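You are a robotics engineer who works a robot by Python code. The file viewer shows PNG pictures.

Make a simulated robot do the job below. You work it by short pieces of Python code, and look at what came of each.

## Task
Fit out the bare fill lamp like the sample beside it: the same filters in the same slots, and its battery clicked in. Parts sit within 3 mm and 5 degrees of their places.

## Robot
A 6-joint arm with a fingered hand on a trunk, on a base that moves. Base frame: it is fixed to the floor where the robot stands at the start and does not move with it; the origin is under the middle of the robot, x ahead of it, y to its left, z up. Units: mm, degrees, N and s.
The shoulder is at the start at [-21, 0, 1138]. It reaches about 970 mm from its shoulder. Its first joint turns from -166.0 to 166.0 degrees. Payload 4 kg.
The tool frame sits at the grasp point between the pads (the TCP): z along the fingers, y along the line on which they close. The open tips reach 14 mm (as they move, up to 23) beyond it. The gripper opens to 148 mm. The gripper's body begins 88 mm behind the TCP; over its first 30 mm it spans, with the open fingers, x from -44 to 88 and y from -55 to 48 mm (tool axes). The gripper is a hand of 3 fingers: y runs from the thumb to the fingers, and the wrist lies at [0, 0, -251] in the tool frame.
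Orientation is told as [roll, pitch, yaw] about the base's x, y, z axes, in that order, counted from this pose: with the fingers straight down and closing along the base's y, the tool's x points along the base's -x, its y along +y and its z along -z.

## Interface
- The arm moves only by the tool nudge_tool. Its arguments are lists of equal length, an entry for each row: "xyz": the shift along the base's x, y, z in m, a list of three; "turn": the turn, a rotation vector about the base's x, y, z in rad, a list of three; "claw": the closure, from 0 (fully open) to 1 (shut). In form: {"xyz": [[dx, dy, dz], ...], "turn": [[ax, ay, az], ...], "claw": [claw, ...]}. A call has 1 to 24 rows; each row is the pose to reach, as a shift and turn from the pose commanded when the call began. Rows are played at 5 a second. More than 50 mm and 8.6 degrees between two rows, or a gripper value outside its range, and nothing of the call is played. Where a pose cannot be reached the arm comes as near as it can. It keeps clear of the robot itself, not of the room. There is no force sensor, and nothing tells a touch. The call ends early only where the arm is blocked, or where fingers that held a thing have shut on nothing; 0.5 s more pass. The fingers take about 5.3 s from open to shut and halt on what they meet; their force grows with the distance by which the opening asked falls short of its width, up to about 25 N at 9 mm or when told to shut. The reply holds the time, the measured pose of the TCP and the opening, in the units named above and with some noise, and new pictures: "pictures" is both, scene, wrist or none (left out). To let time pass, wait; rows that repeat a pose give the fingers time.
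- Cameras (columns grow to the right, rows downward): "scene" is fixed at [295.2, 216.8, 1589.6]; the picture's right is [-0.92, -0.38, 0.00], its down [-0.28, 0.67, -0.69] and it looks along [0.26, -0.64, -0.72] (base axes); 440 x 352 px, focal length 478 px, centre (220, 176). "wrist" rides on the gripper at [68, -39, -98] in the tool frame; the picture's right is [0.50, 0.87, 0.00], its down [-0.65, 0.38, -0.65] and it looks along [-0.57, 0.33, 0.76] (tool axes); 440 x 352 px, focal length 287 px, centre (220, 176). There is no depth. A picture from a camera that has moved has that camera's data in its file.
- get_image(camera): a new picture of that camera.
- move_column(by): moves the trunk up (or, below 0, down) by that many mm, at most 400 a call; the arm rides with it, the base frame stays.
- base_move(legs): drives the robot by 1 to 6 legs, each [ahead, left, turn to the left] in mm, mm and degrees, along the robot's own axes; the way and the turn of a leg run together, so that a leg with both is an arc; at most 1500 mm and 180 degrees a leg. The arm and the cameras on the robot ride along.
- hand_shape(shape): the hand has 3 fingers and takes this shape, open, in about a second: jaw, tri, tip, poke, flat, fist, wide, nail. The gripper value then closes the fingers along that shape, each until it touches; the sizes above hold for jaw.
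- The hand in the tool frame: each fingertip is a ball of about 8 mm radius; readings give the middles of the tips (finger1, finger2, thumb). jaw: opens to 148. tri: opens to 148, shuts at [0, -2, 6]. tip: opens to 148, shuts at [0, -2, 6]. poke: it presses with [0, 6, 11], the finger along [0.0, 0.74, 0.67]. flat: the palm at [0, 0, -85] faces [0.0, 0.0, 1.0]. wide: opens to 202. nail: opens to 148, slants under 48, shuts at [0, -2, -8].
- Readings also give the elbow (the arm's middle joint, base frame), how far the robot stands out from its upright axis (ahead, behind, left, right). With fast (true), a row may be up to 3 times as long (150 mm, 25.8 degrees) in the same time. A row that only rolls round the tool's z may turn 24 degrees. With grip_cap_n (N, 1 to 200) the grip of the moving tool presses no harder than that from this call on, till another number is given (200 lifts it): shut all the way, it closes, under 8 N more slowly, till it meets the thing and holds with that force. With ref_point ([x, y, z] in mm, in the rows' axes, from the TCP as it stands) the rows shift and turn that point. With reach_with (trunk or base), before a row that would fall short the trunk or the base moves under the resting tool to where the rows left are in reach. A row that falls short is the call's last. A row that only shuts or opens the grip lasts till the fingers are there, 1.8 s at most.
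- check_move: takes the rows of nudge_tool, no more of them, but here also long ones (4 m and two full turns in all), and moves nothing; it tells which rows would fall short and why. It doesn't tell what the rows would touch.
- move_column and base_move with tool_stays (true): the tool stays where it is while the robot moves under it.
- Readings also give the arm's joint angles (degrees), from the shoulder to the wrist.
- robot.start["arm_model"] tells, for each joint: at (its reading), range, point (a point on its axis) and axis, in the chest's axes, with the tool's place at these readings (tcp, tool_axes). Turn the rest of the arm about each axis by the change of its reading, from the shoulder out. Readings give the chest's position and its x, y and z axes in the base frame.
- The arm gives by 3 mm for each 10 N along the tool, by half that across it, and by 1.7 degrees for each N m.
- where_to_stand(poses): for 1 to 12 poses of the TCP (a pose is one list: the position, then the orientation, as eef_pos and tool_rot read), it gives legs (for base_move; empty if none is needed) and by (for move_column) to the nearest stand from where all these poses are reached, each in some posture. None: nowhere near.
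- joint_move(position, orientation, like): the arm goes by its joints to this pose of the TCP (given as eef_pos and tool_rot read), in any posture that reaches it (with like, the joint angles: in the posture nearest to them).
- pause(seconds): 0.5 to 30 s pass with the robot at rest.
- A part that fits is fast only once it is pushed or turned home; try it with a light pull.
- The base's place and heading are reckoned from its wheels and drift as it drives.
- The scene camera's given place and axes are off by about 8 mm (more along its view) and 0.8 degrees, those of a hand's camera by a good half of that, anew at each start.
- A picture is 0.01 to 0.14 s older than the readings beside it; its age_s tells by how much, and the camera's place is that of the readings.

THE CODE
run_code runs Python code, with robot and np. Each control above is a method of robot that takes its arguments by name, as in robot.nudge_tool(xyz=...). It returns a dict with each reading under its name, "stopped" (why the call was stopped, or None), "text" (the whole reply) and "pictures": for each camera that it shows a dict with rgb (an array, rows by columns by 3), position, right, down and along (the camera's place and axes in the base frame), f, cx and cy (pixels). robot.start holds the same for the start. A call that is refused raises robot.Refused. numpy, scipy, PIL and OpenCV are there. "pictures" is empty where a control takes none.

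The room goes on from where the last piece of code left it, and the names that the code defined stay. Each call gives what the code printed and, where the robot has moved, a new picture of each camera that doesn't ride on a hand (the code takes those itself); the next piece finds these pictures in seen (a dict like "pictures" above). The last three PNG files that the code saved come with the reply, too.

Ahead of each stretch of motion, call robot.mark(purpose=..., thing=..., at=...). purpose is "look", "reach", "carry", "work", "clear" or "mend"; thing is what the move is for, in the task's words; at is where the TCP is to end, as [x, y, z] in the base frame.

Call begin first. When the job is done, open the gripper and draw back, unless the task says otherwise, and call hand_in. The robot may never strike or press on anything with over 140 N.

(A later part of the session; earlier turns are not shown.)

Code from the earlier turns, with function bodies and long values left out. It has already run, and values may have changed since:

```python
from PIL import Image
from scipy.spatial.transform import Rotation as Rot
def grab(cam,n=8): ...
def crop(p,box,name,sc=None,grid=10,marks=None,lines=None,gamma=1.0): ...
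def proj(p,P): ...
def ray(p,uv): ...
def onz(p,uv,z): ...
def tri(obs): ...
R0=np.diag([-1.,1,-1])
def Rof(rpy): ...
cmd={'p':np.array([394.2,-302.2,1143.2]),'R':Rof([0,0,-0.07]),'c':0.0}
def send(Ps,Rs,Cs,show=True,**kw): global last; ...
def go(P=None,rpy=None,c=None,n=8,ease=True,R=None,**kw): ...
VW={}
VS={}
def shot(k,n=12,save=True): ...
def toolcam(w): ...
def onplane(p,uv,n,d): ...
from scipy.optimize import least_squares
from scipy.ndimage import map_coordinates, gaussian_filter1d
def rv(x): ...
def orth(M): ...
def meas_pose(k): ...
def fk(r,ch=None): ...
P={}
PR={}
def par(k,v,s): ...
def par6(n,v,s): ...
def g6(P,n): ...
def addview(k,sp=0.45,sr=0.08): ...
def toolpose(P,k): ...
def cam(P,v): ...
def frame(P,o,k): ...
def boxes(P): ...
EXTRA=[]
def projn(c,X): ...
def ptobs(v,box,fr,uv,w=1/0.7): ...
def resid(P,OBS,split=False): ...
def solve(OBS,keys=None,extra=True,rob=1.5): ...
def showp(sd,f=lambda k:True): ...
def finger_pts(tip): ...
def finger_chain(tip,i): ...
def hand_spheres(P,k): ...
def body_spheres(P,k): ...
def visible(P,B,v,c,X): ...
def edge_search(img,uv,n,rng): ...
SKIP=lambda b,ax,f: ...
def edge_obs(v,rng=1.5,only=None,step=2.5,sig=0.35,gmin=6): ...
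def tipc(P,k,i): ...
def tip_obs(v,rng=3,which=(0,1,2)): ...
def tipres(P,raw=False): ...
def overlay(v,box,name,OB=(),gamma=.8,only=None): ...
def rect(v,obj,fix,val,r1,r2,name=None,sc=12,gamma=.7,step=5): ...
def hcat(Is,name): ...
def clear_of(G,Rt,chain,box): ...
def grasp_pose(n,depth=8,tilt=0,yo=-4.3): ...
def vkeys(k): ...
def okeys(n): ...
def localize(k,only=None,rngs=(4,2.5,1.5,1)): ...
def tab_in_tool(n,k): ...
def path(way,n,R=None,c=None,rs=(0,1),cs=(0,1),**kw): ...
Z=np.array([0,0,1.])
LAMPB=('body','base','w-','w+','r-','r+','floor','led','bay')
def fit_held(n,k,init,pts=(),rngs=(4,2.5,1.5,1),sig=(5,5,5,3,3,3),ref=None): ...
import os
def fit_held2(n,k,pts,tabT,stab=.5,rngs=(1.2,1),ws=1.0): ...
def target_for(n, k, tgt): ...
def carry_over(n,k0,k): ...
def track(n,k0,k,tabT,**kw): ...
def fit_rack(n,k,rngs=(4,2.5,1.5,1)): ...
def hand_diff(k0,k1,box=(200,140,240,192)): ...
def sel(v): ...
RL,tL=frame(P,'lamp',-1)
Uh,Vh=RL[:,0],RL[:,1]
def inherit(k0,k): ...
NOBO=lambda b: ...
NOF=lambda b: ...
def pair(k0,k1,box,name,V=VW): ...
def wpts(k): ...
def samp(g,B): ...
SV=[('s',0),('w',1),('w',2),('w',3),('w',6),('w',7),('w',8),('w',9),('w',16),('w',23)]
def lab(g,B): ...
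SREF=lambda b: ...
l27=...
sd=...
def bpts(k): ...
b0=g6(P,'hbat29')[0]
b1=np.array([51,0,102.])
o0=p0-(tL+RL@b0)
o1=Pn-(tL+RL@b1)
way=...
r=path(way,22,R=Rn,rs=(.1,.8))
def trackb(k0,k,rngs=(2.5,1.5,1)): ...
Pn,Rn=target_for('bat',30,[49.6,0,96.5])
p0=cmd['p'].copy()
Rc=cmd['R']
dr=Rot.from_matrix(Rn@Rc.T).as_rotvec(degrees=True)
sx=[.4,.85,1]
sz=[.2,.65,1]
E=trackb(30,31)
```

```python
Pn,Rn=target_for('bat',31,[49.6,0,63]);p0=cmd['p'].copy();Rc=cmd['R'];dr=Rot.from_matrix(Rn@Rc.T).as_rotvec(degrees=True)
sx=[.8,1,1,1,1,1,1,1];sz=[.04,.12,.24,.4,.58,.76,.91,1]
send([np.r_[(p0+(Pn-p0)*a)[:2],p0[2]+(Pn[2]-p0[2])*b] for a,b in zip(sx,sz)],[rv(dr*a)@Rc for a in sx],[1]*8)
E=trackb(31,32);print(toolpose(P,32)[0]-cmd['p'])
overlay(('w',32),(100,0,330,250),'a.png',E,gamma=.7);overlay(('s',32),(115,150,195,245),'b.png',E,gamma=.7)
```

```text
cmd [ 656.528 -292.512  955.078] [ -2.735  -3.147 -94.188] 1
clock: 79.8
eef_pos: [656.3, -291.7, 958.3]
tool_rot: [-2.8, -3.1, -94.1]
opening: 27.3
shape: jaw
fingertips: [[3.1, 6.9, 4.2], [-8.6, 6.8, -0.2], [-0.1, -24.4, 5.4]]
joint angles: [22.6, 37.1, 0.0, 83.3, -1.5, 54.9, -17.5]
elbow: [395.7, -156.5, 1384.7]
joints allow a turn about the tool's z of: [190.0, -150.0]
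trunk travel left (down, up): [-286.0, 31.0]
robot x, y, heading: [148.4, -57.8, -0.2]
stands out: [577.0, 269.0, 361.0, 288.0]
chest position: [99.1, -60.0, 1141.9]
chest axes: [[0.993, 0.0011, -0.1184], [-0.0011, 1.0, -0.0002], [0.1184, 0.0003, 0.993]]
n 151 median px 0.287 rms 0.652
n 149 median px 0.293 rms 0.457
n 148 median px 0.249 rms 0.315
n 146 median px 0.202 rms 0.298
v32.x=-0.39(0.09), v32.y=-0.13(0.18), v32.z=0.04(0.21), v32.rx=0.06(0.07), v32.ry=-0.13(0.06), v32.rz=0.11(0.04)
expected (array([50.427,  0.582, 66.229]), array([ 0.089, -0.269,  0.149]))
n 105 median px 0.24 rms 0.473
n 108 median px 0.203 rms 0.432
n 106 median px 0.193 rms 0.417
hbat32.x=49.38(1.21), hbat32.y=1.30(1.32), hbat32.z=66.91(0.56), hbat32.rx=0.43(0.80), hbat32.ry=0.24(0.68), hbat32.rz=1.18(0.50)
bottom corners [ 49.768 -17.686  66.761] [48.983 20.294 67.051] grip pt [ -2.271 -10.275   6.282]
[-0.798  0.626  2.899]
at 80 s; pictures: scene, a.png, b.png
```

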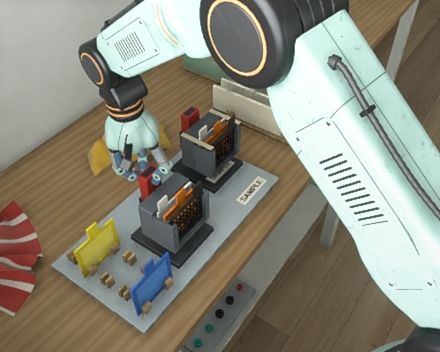

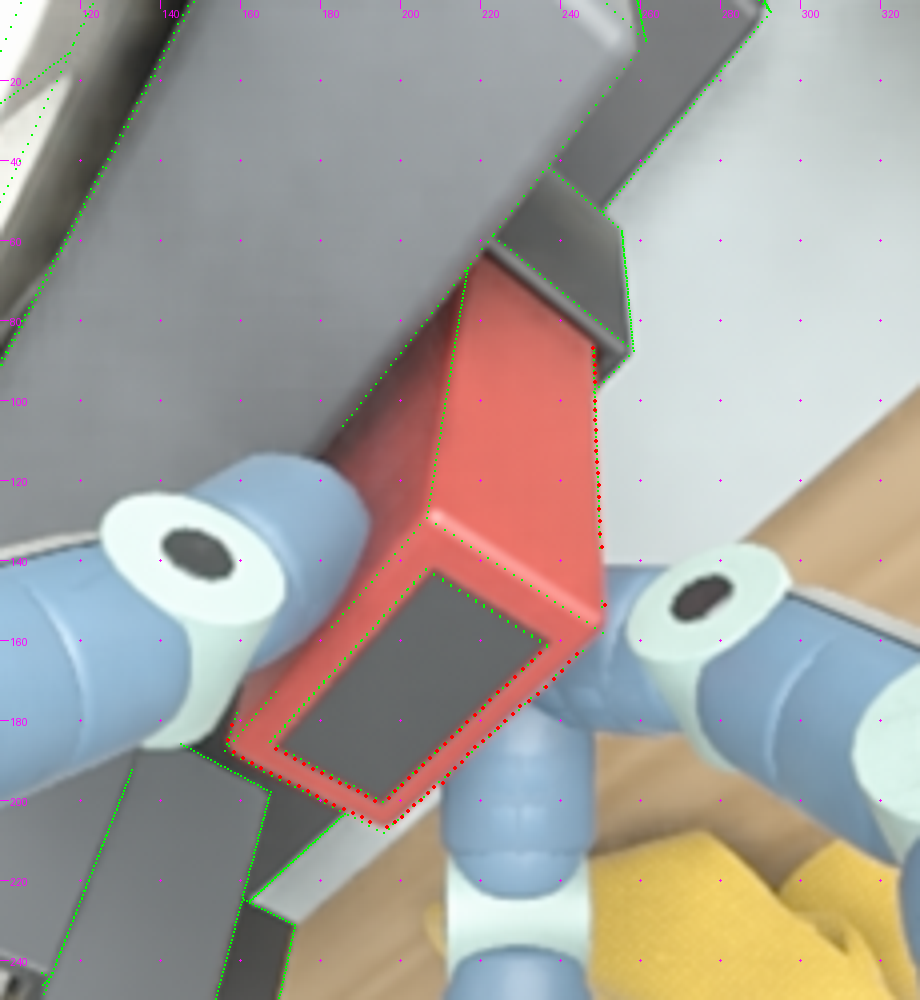

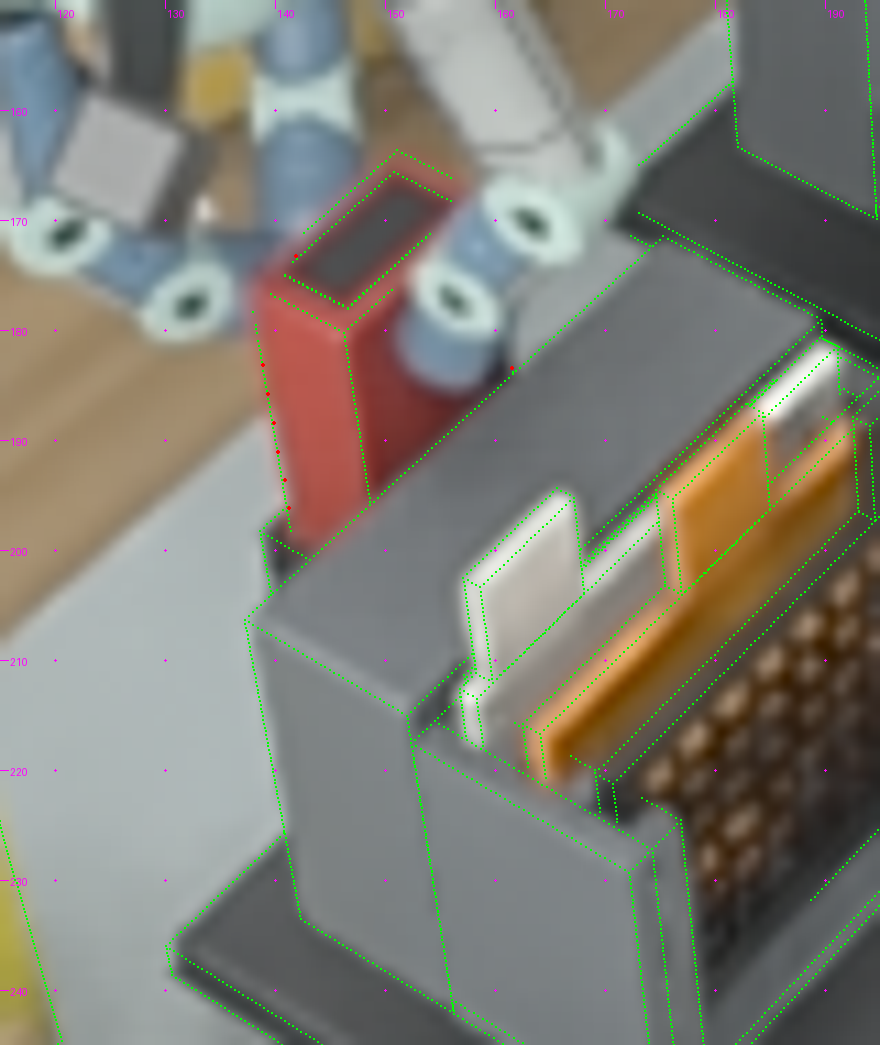

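```python
def tipsL(k):
    return np.array([(tipc(P,k,i)[0]-tL)@RL for i in range(3)])
print(tipsL(32))
robot.mark(purpose='work',thing='battery',at=(cmd['p']-10*Z).tolist())
go(cmd['p']-9*Z-0.4*Uh-0.4*Vh,n=5)
E=trackb(32,33,rngs=(4,2.5,1.5,1));print(toolpose(P,33)[0]-cmd['p']);print(tipsL(33))
overlay(('w',33),(100,0,330,250),'a.png',E,gamma=.7);overlay(('s',33),(115,150,195,245),'b.png',E,gamma=.7)
```

```text
[[ 66.336   9.908 142.933]
 [ 68.576  -3.5   147.968]
 [ 34.526   0.79  143.623]]
cmd [ 656.05  -292.815  946.078] [ -2.735  -3.147 -94.188] 1.0
clock: 81.3
eef_pos: [655.7, -294.0, 949.1]
tool_rot: [-2.7, -3.1, -94.1]
opening: 27.3
shape: jaw
fingertips: [[3.1, 6.9, 4.2], [-8.6, 6.8, -0.2], [-0.1, -24.4, 5.4]]
joint angles: [22.7, 37.8, 0.0, 83.7, -1.5, 53.8, -17.5]
elbow: [399.4, -158.6, 1380.8]
joints allow a turn about the tool's z of: [190.0, -150.0]
trunk travel left (down, up): [-286.0, 31.0]
robot x, y, heading: [148.4, -57.8, -0.2]
stands out: [576.0, 269.0, 361.0, 288.0]
chest position: [99.0, -60.0, 1141.9]
chest axes: [[0.993, 0.0011, -0.1183], [-0.0011, 1.0, -0.0002], [0.1183, 0.0003, 0.993]]
n 141 median px 0.216 rms 0.94
n 143 median px 0.219 rms 0.455
n 140 median px 0.203 rms 0.373
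n 134 median px 0.156 rms 0.276
v33.x=-0.73(0.09), v33.y=1.54(0.21), v33.z=-0.12(0.26), v33.rx=0.12(0.07), v33.ry=-0.14(0.06), v33.rz=0.02(0.04)
expected (array([49.056,  0.982, 57.716]), array([0.469, 0.154, 1.073]))
n 101 median px 0.226 rms 0.628
n 102 median px 0.21 rms 0.42
n 103 median px 0.216 rms 0.414
n 100 median px 0.198 rms 0.4
hbat33.x=48.87(1.18), hbat33.y=2.17(1.34), hbat33.z=57.83(0.58), hbat33.rx=1.21(0.82), hbat33.ry=0.17(0.64), hbat33.rz=1.84(0.52)
bottom corners [ 49.48  -16.813  57.424] [48.26  21.149 58.227] grip pt [ -2.022 -10.391   6.178]
[-0.82   0.642  2.725]
[[ 65.927   9.507 133.772]
 [ 68.132  -3.908 138.802]
 [ 34.097   0.451 134.411]]
at 81 s; pictures: scene, a.png, b.png
```

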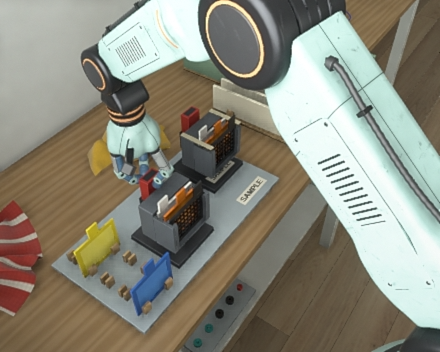

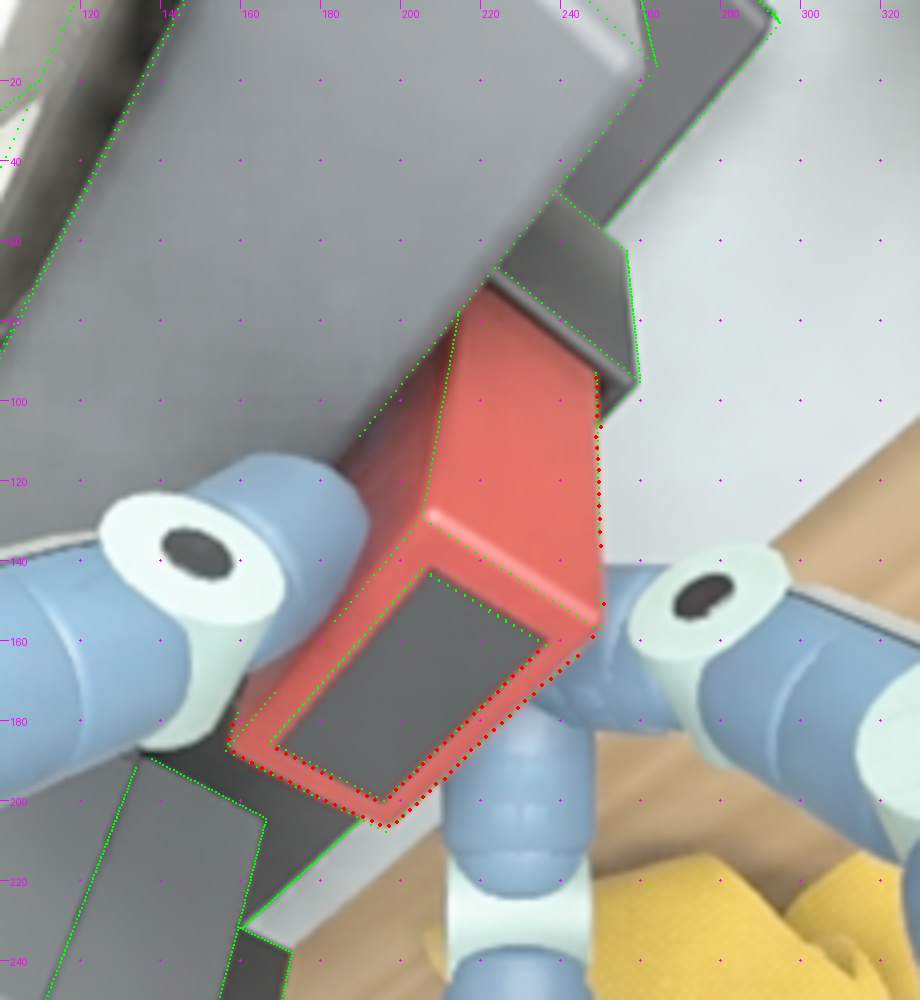

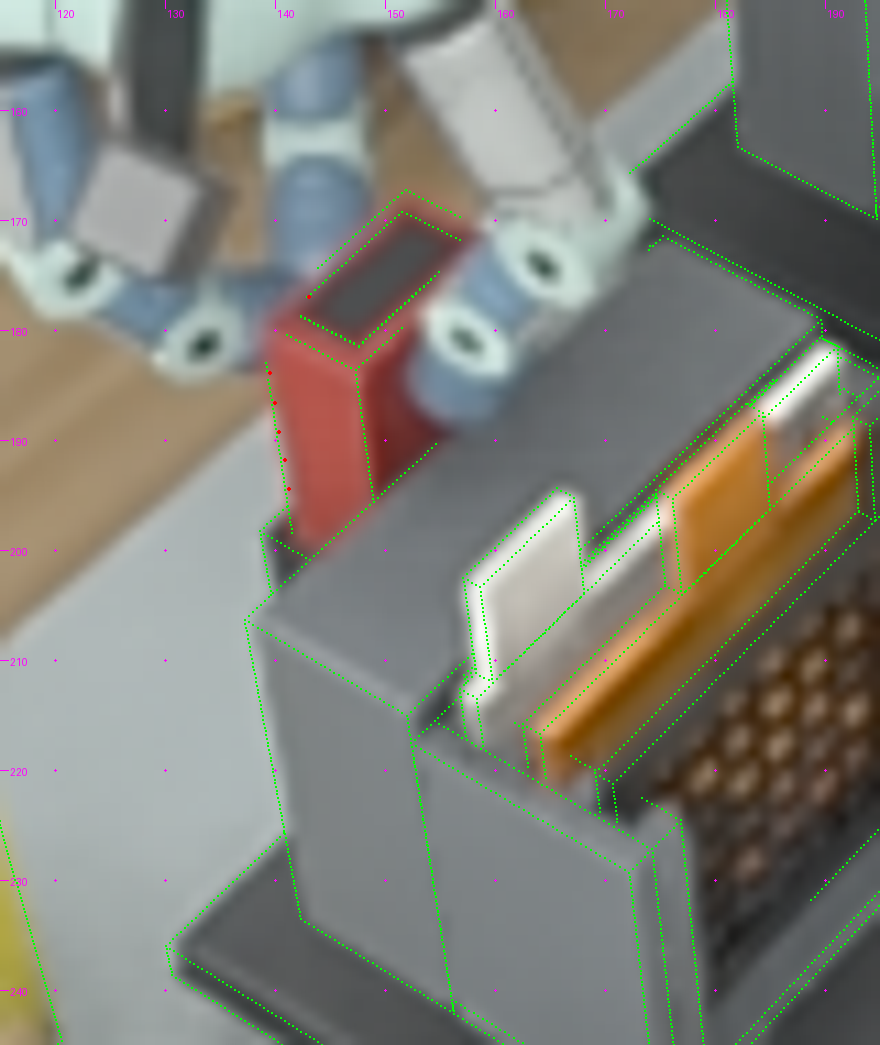

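```python
go(cmd['p']-8.5*Z,n=5)
E=trackb(33,34,rngs=(4,2.5,1.5,1));print(toolpose(P,34)[0]-cmd['p']);print(tipsL(34))
overlay(('w',34),(100,0,330,250),'a.png',E,gamma=.7);overlay(('s',34),(115,150,195,245),'b.png',E,gamma=.7)
```

```text
cmd [ 656.05  -292.815  937.578] [ -2.735  -3.147 -94.188] 1.0
clock: 82.7
eef_pos: [657.2, -291.1, 945.0]
tool_rot: [-2.8, -3.2, -94.0]
opening: 28.7
shape: jaw
fingertips: [[2.3, 5.9, 3.2], [-8.6, 6.8, -0.2], [-0.4, -27.0, 4.3]]
joint angles: [22.6, 38.3, 0.0, 83.6, -1.5, 53.4, -17.4]
elbow: [402.2, -161.0, 1375.4]
joints allow a turn about the tool's z of: [190.0, -150.0]
trunk travel left (down, up): [-286.0, 31.0]
robot x, y, heading: [148.4, -57.8, -0.2]
stands out: [576.0, 269.0, 362.0, 288.0]
chest position: [97.2, -58.5, 1140.9]
chest axes: [[0.9931, 0.0011, -0.1176], [-0.0011, 1.0, -0.0005], [0.1176, 0.0006, 0.9931]]
n 141 median px 0.369 rms 0.681
n 140 median px 0.342 rms 0.515
n 141 median px 0.368 rms 0.44
n 137 median px 0.227 rms 0.293
v34.x=-0.68(0.09), v34.y=-0.55(0.18), v34.z=0.41(0.23), v34.rx=0.05(0.07), v34.ry=-0.23(0.07), v34.rz=0.01(0.03)
expected (array([49.491,  2.3  , 54.719]), array([1.179, 0.131, 1.834]))
n 95 median px 0.241 rms 0.565
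n 103 median px 0.198 rms 0.454
n 103 median px 0.202 rms 0.405
n 102 median px 0.204 rms 0.377
hbat34.x=48.71(1.04), hbat34.y=2.88(1.27), hbat34.z=55.48(0.56), hbat34.rx=1.67(0.81), hbat34.ry=0.27(0.56), hbat34.rz=2.08(0.52)
bottom corners [ 49.404 -16.092  54.926] [48.026 21.857 56.032] grip pt [ -2.014 -11.005   5.459]
[-0.228  0.685  8.124]
[[ 65.683   8.83  131.723]
 [ 68.697  -3.737 135.712]
 [ 32.178   0.017 132.523]]
at 83 s; pictures: scene, a.png, b.png
```

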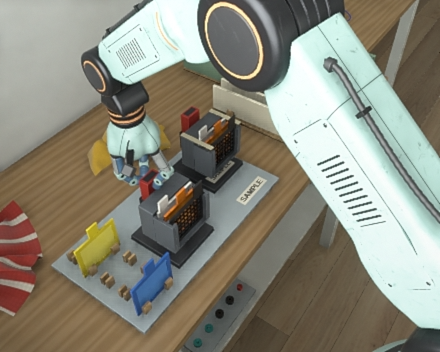

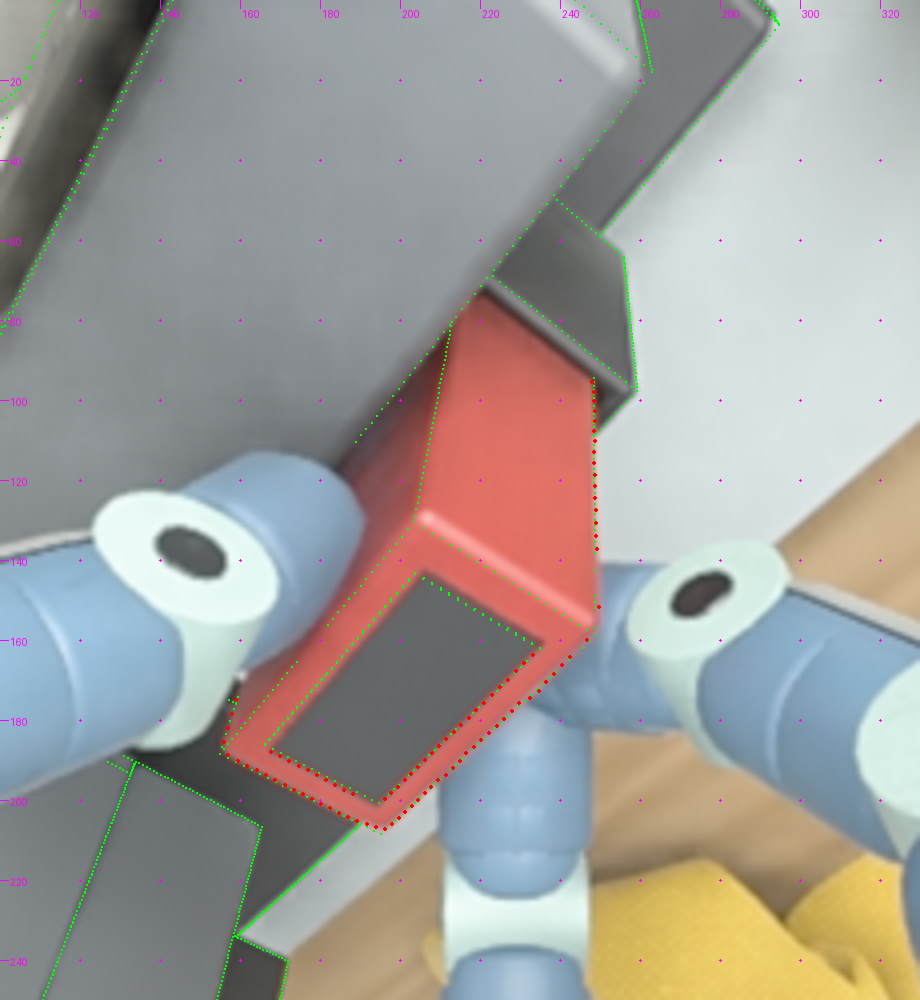

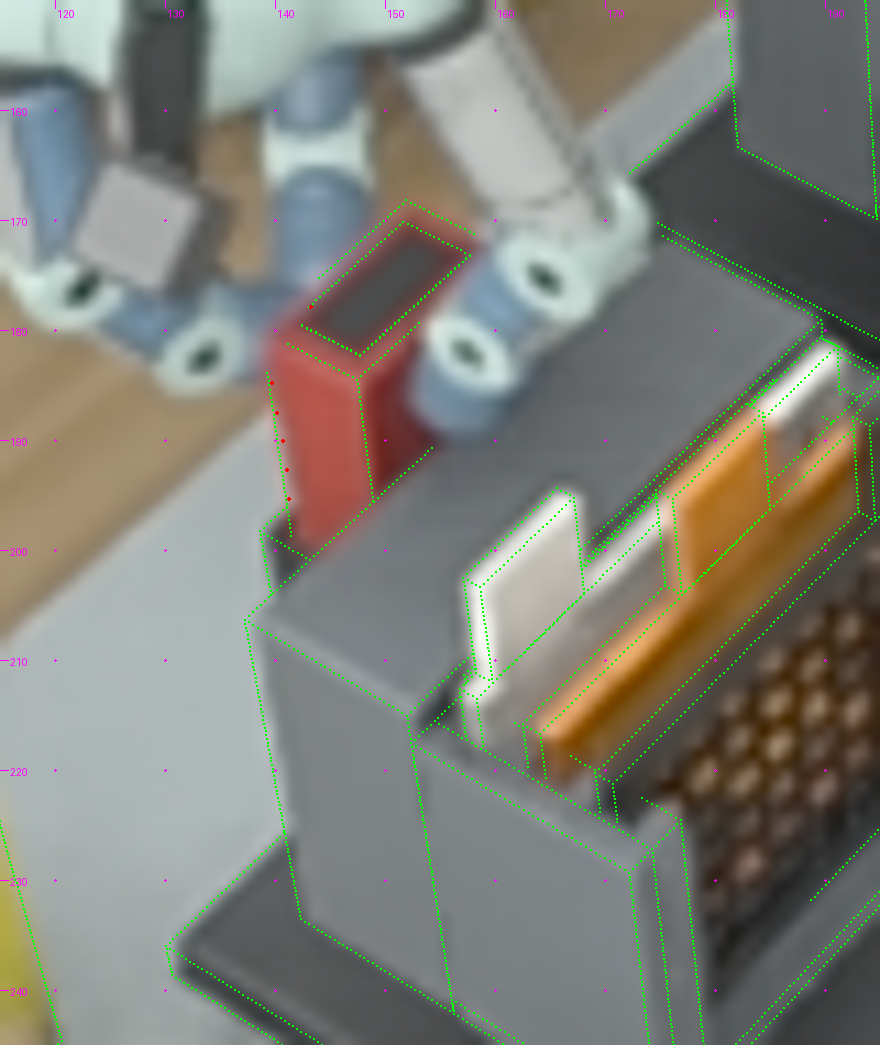

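```python
def lab(g,B):
    B['batT']=('bat',(-g['lt'],-g['lw'],g['Bh']),(g['lt'],g['lw'],g['Bh']+.2))
    z=g['sbz']+g['Bh'];B['SbatT']=('samp',(g['sba']-g['lt'],g['sbb']-g['lw'],z),(g['sba']+g['lt'],g['sbb']+g['lw'],z+.2))
EXTRA[:]=[samp,lab]
Is=[]
for v in[('s',0),('w',2),('w',6),('w',16),('w',23),('w',30),('w',31),('w',34)]:
    R_,t_=frame(P,'samp',-1);u=projn(cam(P,v),(t_+R_@[45,0,125])[None])[0];print(v,u)
    if v in[('s',0),('w',2),('w',6),('w',23),('w',30),('w',34)]:
        h=20 if v[0]=='s' else 40;x,y=int(u[0]),min(int(u[1]),352-h)
        overlay(v,(x-h,y-h,x+h,y+h),'t.png',only=lambda b:b[0]=='S');Is.append(Image.open('t.png').resize((700,700),Image.LANCZOS))
os.remove('t.png');hcat(Is[:2],'a.png');hcat(Is[2:4],'b.png');hcat(Is[4:],'c.png')
```

```text
('s', 0) [192.057 118.764]
('w', 2) [101.895 244.095]
('w', 6) [255.856 237.092]
('w', 16) [226.902 268.162]
('w', 23) [206.805 268.815]
('w', 30) [132.351 263.781]
('w', 31) [135.932 268.361]
('w', 34) [125.858 312.595]
at 83 s; pictures: a.png, b.png, c.png
```

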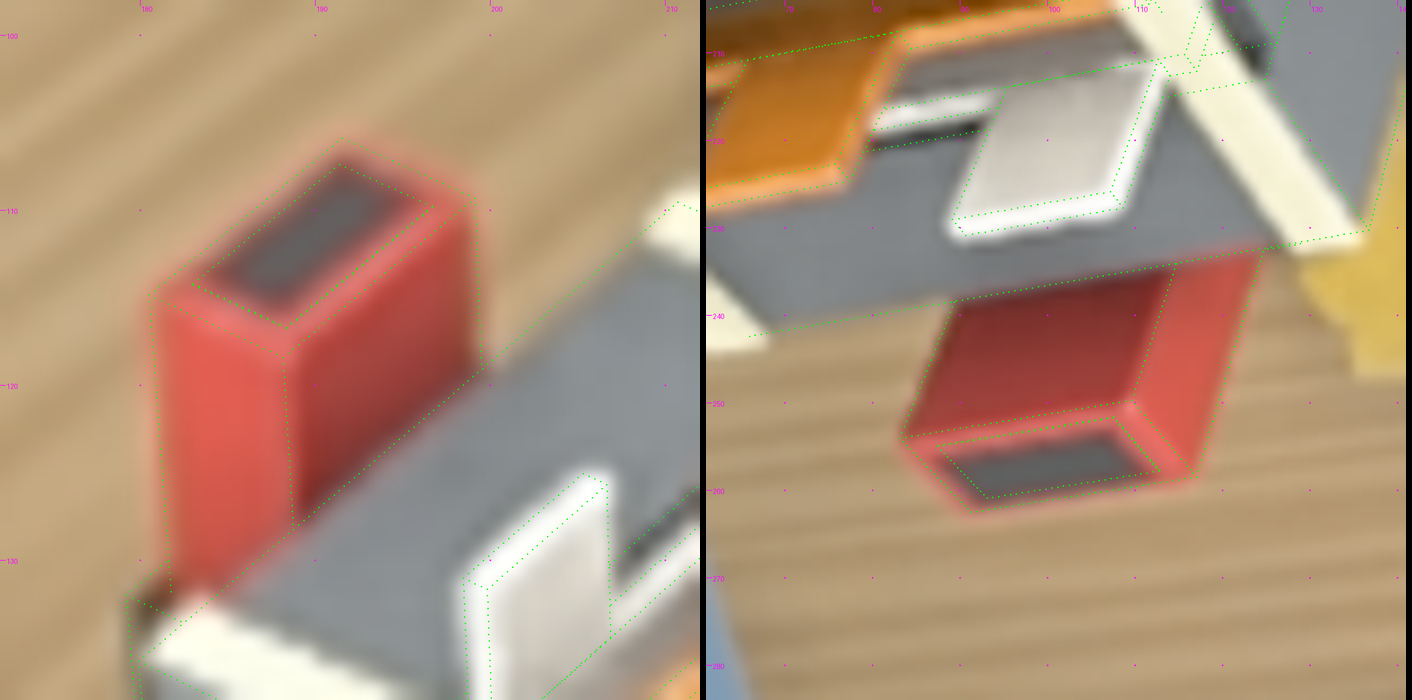

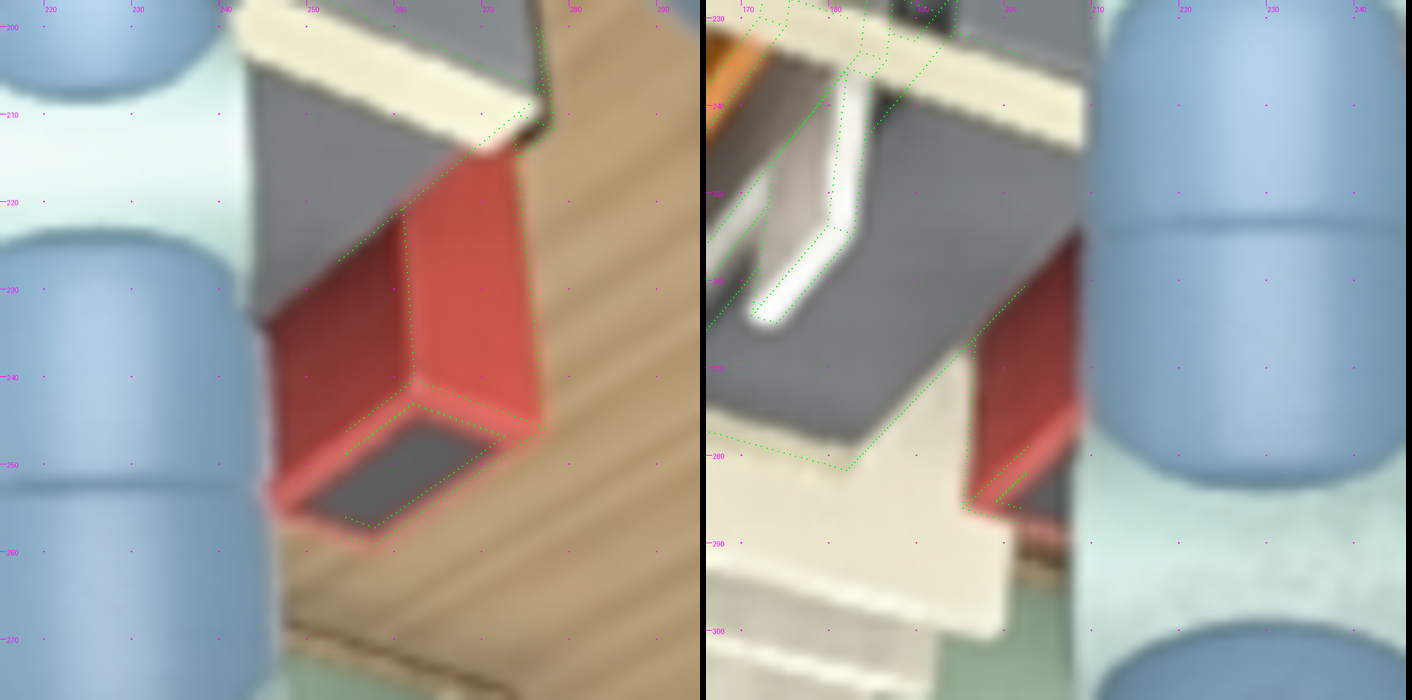

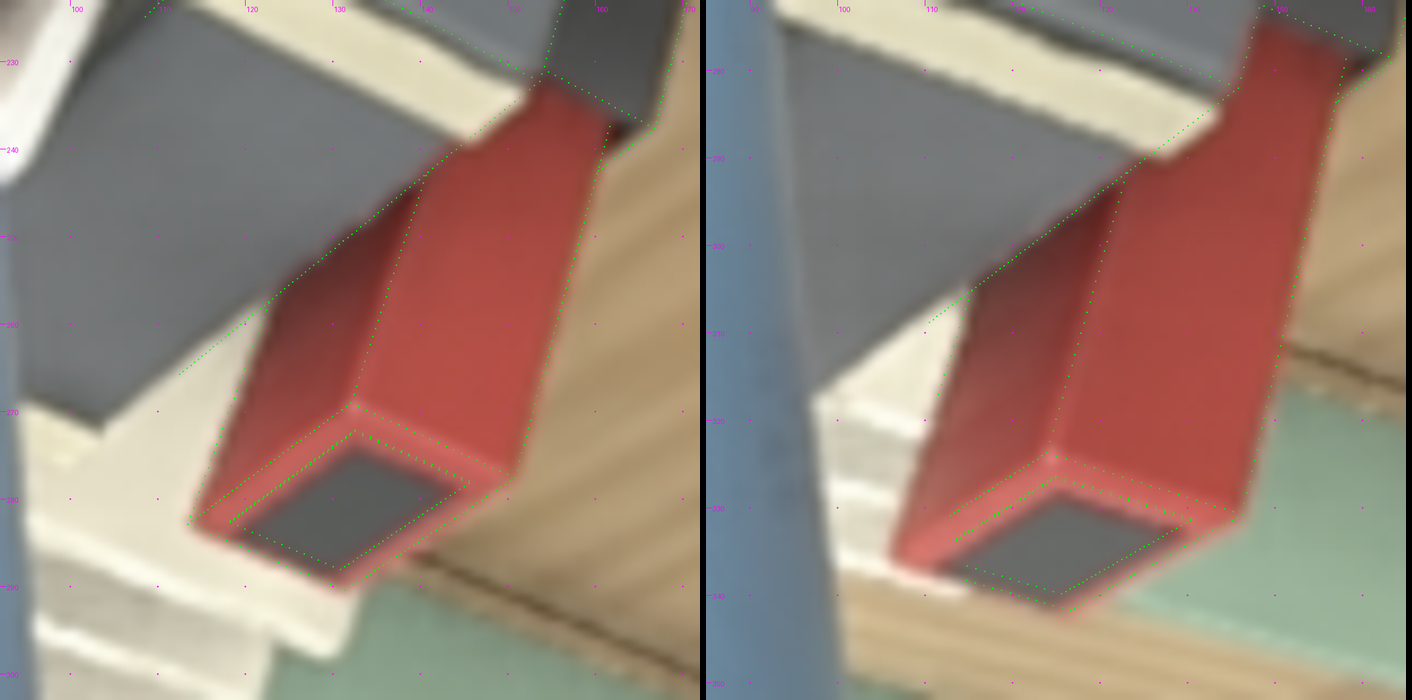

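```python
from scipy import ndimage as ndi
def label_px(v,obj,ctr):
    c=cam(P,v);R,t=frame(P,obj,-1);g=np.arange(-22,22,.1);A,Bb=np.meshgrid(g[100:-100],g[30:-30])
    X=np.stack([A+ctr[0],Bb+ctr[1],A*0+ctr[2]],-1).reshape(-1,3);uv=projn(c,X@R.T+t)-.5
    im=np.stack([map_coordinates(c['rgb'][...,ch],[uv[:,1],uv[:,0]],order=1).reshape(A.shape) for ch in range(3)],-1)
    red=im[...,0]-im[...,1];m0=(abs(A)<3)&(abs(Bb)<8);lo=np.median(red[m0]);hi=np.percentile(red,85)
    L,n=ndi.label(red<lo+.4*(hi-lo));m=L==L[A.shape[0]//2,A.shape[1]//2]
    q=np.array([A[m].mean()+ctr[0],Bb[m].mean()+ctr[1],ctr[2]])
    return c,projn(c,(R@q+t)[None])[0],m.sum()*.01
def rep(views,obj,ctr):
    R,t=frame(P,obj,-1);ob=[]
    for v in views:
        c,u,ar=label_px(v,obj,ctr);X=onplane(c,u,R[:,1],t@R[:,1]);print('  ',v,'area %.0f'%ar,(X-t)@R);ob.append((c,u))
    X,e=tri(ob);print(obj,'tri',(X-t)@R)
rep([('s',0),('s',34),('w',2),('w',6),('w',30),('w',31),('w',33),('w',34)],'samp',(49.6,0,142))
rep([('s',0),('w',1),('w',27)],'bat',(0,0,89))
for k in(32,33,34):rep([('s',k),('w',k)],'lamp',(49.6,0,{32:155,33:146,34:143.5}[k]))
```

```text
('s', 0) area 297 [ 50.77   -0.    142.549]
   ('s', 34) area 288 [ 50.405  -0.    142.347]
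   ('w', 2) area 347 [ 50.454   0.    143.274]
   ('w', 6) area 319 [ 50.231   0.    142.659]
   ('w', 30) area 419 [ 49.269   0.    143.948]
   ('w', 31) area 435 [ 49.608  -0.    143.933]
   ('w', 33) area 395 [ 49.469   0.    143.321]
   ('w', 34) area 400 [ 49.604   0.    143.196]
samp tri [ 49.072   1.403 144.102]
   ('s', 0) area 280 [-0.292 -0.    89.703]
   ('w', 1) area 331 [ 1.894 -0.    85.748]
   ('w', 27) area 403 [-0.148 -0.    89.754]
bat tri [ 0.055 -0.375 89.155]
   ('s', 32) area 362 [ 44.115  -0.    159.543]
   ('w', 32) area 398 [ 50.459   0.    154.877]
lamp tri [ 56.575 -11.301 141.929]
   ('s', 33) area 244 [ 49.187  -0.    146.357]
   ('w', 33) area 396 [ 49.716   0.    146.112]
lamp tri [ 50.259  -0.99  144.884]
   ('s', 34) area 232 [ 49.401   0.    143.352]
   ('w', 34) area 396 [ 49.792   0.    143.628]
lamp tri [ 50.271  -0.866 142.324]
at 83 s; pictures: none, as the robot has not moved
```

```python
go(cmd['p']-3*Z,n=2,ease=False)
def chk(k0,k):
    shot(k,save=False);addview(k,.7,.12);inherit(k0,k);localize(k,only=lambda b:b in LAMPB+('Sbase','Sbat'));print('hand-cmd',toolpose(P,k)[0]-cmd['p']);print(tipsL(k)[2])
    rep([('s',k),('w',k)],'lamp',(49.6,0,143.5))
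chk(34,35)
```

```text
cmd [ 656.05  -292.815  934.578] [ -2.735  -3.147 -94.188] 1.0
clock: 83.3
eef_pos: [656.2, -291.5, 943.6]
tool_rot: [-2.8, -3.2, -93.8]
opening: 29.0
shape: jaw
fingertips: [[2.1, 6.9, 2.9], [-8.6, 6.8, -0.2], [-0.1, -24.7, 3.1]]
joint angles: [22.6, 38.4, 0.0, 83.6, -1.7, 53.4, -17.5]
elbow: [402.2, -161.0, 1375.4]
joints allow a turn about the tool's z of: [190.0, -150.0]
trunk travel left (down, up): [-286.0, 31.0]
robot x, y, heading: [148.4, -57.8, -0.2]
stands out: [576.0, 269.0, 362.0, 288.0]
chest position: [96.9, -58.4, 1140.9]
chest axes: [[0.9931, 0.001, -0.1172], [-0.0011, 1.0, -0.0006], [0.1172, 0.0008, 0.9931]]
n 133 median px 0.224 rms 0.525
n 130 median px 0.16 rms 0.485
n 128 median px 0.192 rms 0.409
n 122 median px 0.177 rms 0.285
v35.x=-0.59(0.09), v35.y=-0.03(0.19), v35.z=0.70(0.20), v35.rx=0.01(0.07), v35.ry=-0.14(0.06), v35.rz=-0.05(0.04)
hand-cmd [-0.843  0.878 10.204]
[ 33.754   0.69  132.688]
   ('s', 35) area 231 [ 49.466  -0.    143.406]
   ('w', 35) area 395 [ 49.734  -0.    143.604]
lamp tri [ 50.06   -0.589 142.72 ]
at 83 s; pictures: scene
```

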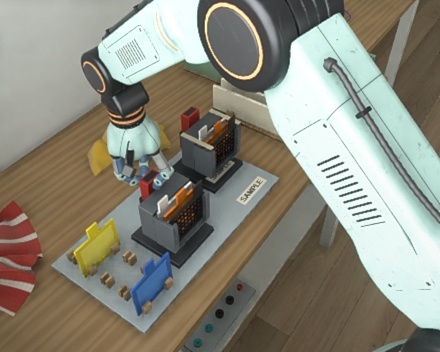

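```python
robot.mark(purpose='work',thing='battery',at=[656,-292.5,946])
go([655.8,-292.5,950.2],n=5)
chk(35,36)
pair(35,36,(150,60,280,220),'a.png')
```

```text
cmd [ 655.8 -292.5  950.2] [ -2.735  -3.147 -94.188] 1.0
clock: 84.7
eef_pos: [654.3, -292.6, 946.2]
tool_rot: [-2.8, -3.0, -94.0]
opening: 27.2
shape: jaw
fingertips: [[2.0, 7.7, 2.8], [-9.0, 6.5, 0.9], [-0.3, -25.0, 5.4]]
joint angles: [22.7, 37.7, 0.0, 84.1, -1.3, 53.6, -17.7]
elbow: [397.6, -158.6, 1380.0]
joints allow a turn about the tool's z of: [190.0, -150.0]
trunk travel left (down, up): [-286.0, 31.0]
robot x, y, heading: [148.4, -57.8, -0.2]
stands out: [576.0, 268.0, 360.0, 288.0]
chest position: [98.3, -59.8, 1141.4]
chest axes: [[0.9929, 0.0012, -0.1193], [-0.0011, 1.0, 0.0002], [0.1193, -0.0001, 0.9929]]
n 132 median px 0.183 rms 0.448
n 135 median px 0.177 rms 0.398
n 132 median px 0.167 rms 0.32
n 129 median px 0.121 rms 0.264
v36.x=-0.29(0.08), v36.y=0.81(0.19), v36.z=0.46(0.19), v36.rx=0.02(0.07), v36.ry=-0.09(0.06), v36.rz=0.03(0.04)
hand-cmd [-1.416  0.638 -2.863]
[ 32.649   0.245 133.038]
   ('s', 36) area 447 [ 46.841  -0.    146.916]
   ('w', 36) area 402 [ 49.663   0.    144.423]
lamp tri [ 52.416  -4.998 138.808]
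at 85 s; pictures: scene, a.png
```

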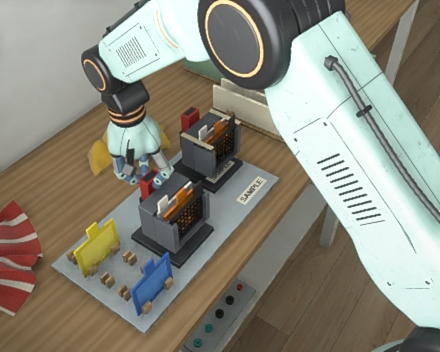

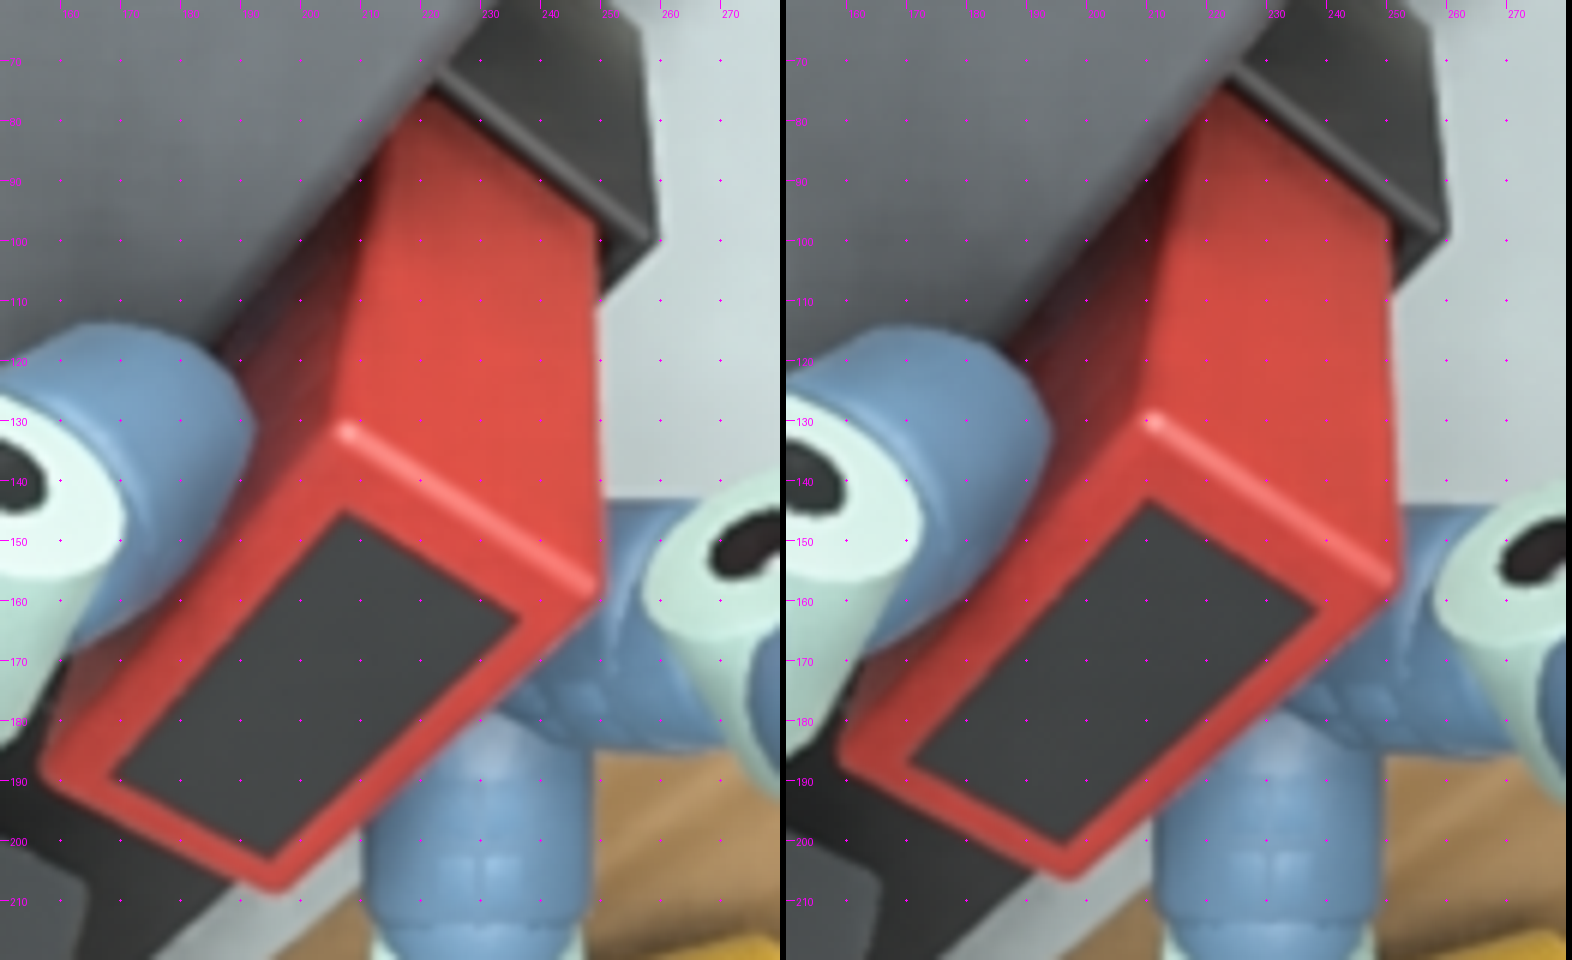

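```python
def shift(k0,k1,pts,V=VS):
    pts=np.array(pts)-.5
    def smp(k,d):return np.stack([map_coordinates(V[k]['rgb'][...,ch],[pts[:,1]+d[1],pts[:,0]+d[0]],order=3) for ch in range(3)],1)
    a=smp(k0,(0,0))
    return least_squares(lambda x:(smp(k1,x[:2])*x[2]+x[3]-a).ravel(),[0,0,1,0],diff_step=None,x_scale=[1,1,.1,10],loss='soft_l1',f_scale=5).x
def facepts(v,A,Bb,Zz):
    g=np.array(np.meshgrid(A,Bb,Zz)).reshape(3,-1).T;return projn(cam(P,v),g@RL.T+tL)
top=facepts(('s',35),np.linspace(41,59,12),np.linspace(2,21,12),[143.5])
hs=facepts(('s',35),np.linspace(0,40,20),np.linspace(45,60,10),[120])
for a,b in((33,34),(34,35),(35,36)):print(a,b,'battery',shift(a,b,top),'housing',shift(a,b,hs))
print('px per mm up',facepts(('s',35),[50],[0],[144.5])-facepts(('s',35),[50],[0],[143.5]))
pair(35,36,(130,160,170,215),'a.png',VS)
```

```text
33 34 battery [0.302 1.039 0.983 1.453] housing [ 0.044  0.044  1.004 -0.422]
34 35 battery [-0.038 -0.01   0.987  0.709] housing [-0.022 -0.055  0.992  0.928]
35 36 battery [-0.237 -0.292  1.01   0.801] housing [-0.032 -0.072  0.995  0.703]
px per mm up [[-0.057 -0.379]]
at 85 s; pictures: a.png
```

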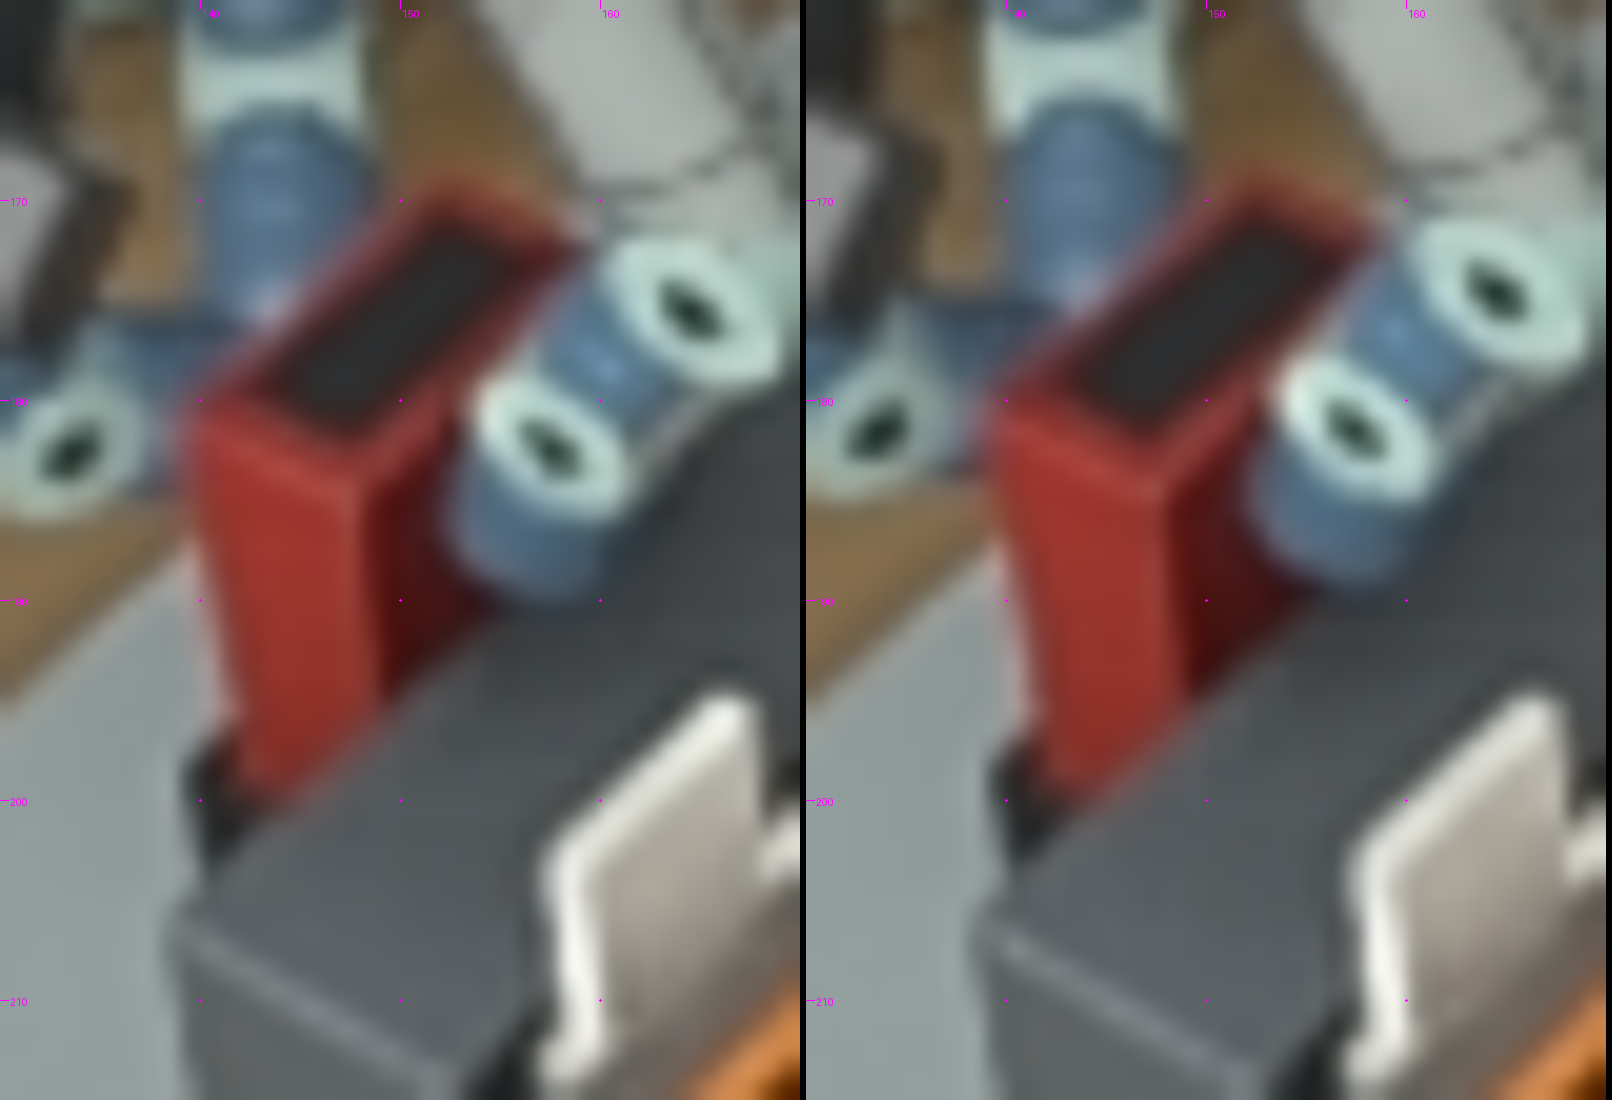

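```python
for k in(30,31,32,33,34,35,36):
    r=VW[k]['r'];print(k,round(r['eef_pos'][2]-VW[k]['cmd']['p'][2],1),round(toolpose(P,k)[0][2]-VW[k]['cmd']['p'][2],1),r['chest axes'][0][2])
go(cmd['p']+2*Z,n=2,ease=False)
chk(36,37)
for a,b in((35,36),(36,37)):print(a,b,'battery',shift(a,b,top),'housing',shift(a,b,hs))
```

```text
30 0.3 -0.2 -0.1188
31 0.0 -0.4 -0.1188
32 3.2 2.9 -0.1184
33 3.0 2.7 -0.1183
34 7.4 8.1 -0.1176
35 9.0 10.2 -0.1172
36 -4.0 -2.9 -0.1193
cmd [ 655.8 -292.5  952.2] [ -2.735  -3.147 -94.188] 1.0
clock: 85.4
eef_pos: [655.8, -291.5, 949.8]
tool_rot: [-2.8, -3.0, -94.1]
opening: 27.2
shape: jaw
fingertips: [[2.0, 7.7, 2.8], [-9.0, 6.5, 0.9], [-0.3, -25.0, 5.4]]
joint angles: [22.7, 37.6, 0.0, 84.0, -1.3, 53.9, -17.7]
elbow: [397.6, -158.6, 1380.0]
joints allow a turn about the tool's z of: [190.0, -150.0]
trunk travel left (down, up): [-286.0, 31.0]
robot x, y, heading: [148.4, -57.8, -0.2]
stands out: [576.0, 268.0, 360.0, 289.0]
chest position: [98.3, -59.8, 1141.5]
chest axes: [[0.9929, 0.0012, -0.1191], [-0.0011, 1.0, 0.0002], [0.1191, -0.0001, 0.9929]]
n 134 median px 0.204 rms 0.446
n 135 median px 0.182 rms 0.346
n 133 median px 0.176 rms 0.314
n 129 median px 0.163 rms 0.225
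v37.x=-0.57(0.09), v37.y=-0.10(0.20), v37.z=0.35(0.20), v37.rx=0.00(0.08), v37.ry=-0.10(0.06), v37.rz=0.02(0.04)
hand-cmd [-1.14   0.505 -2.69 ]
[ 32.94    0.225 135.202]
   ('s', 37) area 509 [ 44.865  -0.    149.898]
   ('w', 37) area 421 [ 49.934   0.    146.714]
lamp tri [ 55.208  -9.511 135.337]
35 36 battery [-0.237 -0.292  1.01   0.801] housing [-0.032 -0.072  0.995  0.703]
36 37 battery [-0.185 -1.063  0.99  -0.338] housing [ 0.01   0.001  0.998 -0.028]
at 85 s; pictures: scene
```

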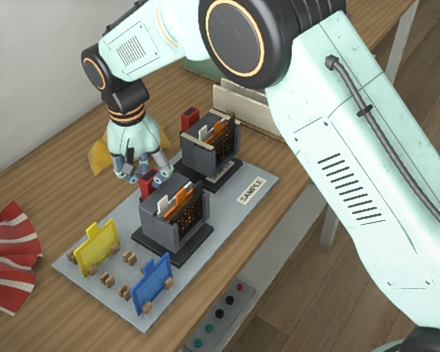

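```python
def edge_line(v,obj,A,Bp,n=15,rng=2.0,gmin=3):
    c=cam(P,v);R,t=frame(P,obj,-1);X=np.linspace(A,Bp,n)@R.T+t;uv=projn(c,X);d=uv[-1]-uv[0];d/=np.linalg.norm(d);nn=np.array([-d[1],d[0]])
    o=[edge_search(c['rgb'],u,nn,rng) for u in uv];o=[q[0] for q in o if q and q[1]>gmin]
    return nn,(np.median(o) if o else np.nan)
ED=[((-45,57.2,0),(30,57.2,0)),((-54.1,50,0),(-54.1,5,0)),((-40,54.3,39.9),(20,54.3,39.9)),((35,-22,120),(35,-42,120)),((35,54.3,55),(35,54.3,75)),((-45.6,35,39.9),(-45.6,-35,39.9)),((0,54.3,50),(0,54.3,100))]
for obj,vl,z in(('samp',('s',0),143),('lamp',('s',34),143.5)):
    L=[edge_line(('s',0),obj,a,b,rng=1.2) for a,b in ED[:5]];print(obj,[round(float(x[1]),2) for x in L])
    L=[x for x in L if np.isfinite(x[1])];off2=np.linalg.lstsq(np.array([x[0] for x in L]),np.array([x[1] for x in L]),rcond=None)[0]
    c,u,ar=label_px(vl,obj,(49.6,0,z));R,t=frame(P,obj,-1);print('  off',off2,(onplane(c,u-off2,R[:,1],t@R[:,1])-t)@R)
hcat([rect(('w',34),'samp',1,23.08,(30,70),(42,105),sc=12,gamma=.5),rect(('w',30),'samp',1,23.08,(30,70),(42,105),sc=12,gamma=.5),rect(('w',10),'lamp',1,23.08,(30,70),(42,105),sc=12,gamma=.5),rect(('w',34),'lamp',1,23.08,(30,70),(42,105),sc=12,gamma=.5)],'a.png')
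hcat([rect(('s',34),'samp',1,19,(-20,70),(85,175),sc=9,gamma=.7),rect(('s',34),'lamp',1,19,(-20,70),(85,175),sc=9,gamma=.7)],'b.png')
for k in(30,31,32,33,34,35,36,37):print(k,(toolpose(P,k)[0]-VW[k]['cmd']['p'])@RL,fk(VW[k]['r'])[0]-VW[k]['cmd']['p'])
```

```text
samp [-0.2, 0.2, -0.3, 0.2, 0.5]
  off [0.218 0.256] [ 51.233  -0.    142.895]
lamp [0.0, 0.0, -0.2, 0.1, 0.3]
  off [0.104 0.08 ] [ 49.646   0.    143.417]
30 [-2.157  0.36  -0.242] [ 0.412 -0.206  0.45 ]
31 [-1.355 -0.045 -0.382] [ 0.861 -0.126 -0.677]
32 [-0.916  0.436  2.899] [ 1.467 -0.094  3.247]
33 [-0.94   0.446  2.725] [ 0.913 -0.897  3.133]
34 [-0.373  0.618  8.124] [0.359 1.024 6.466]
35 [-1.015  0.672 10.204] [-0.458  0.507  8.764]
36 [-1.521  0.312 -2.863] [-1.157  0.397 -3.224]
37 [-1.223  0.243 -2.69 ] [-1.304  0.532 -3.467]
at 85 s; pictures: a.png, b.png
```

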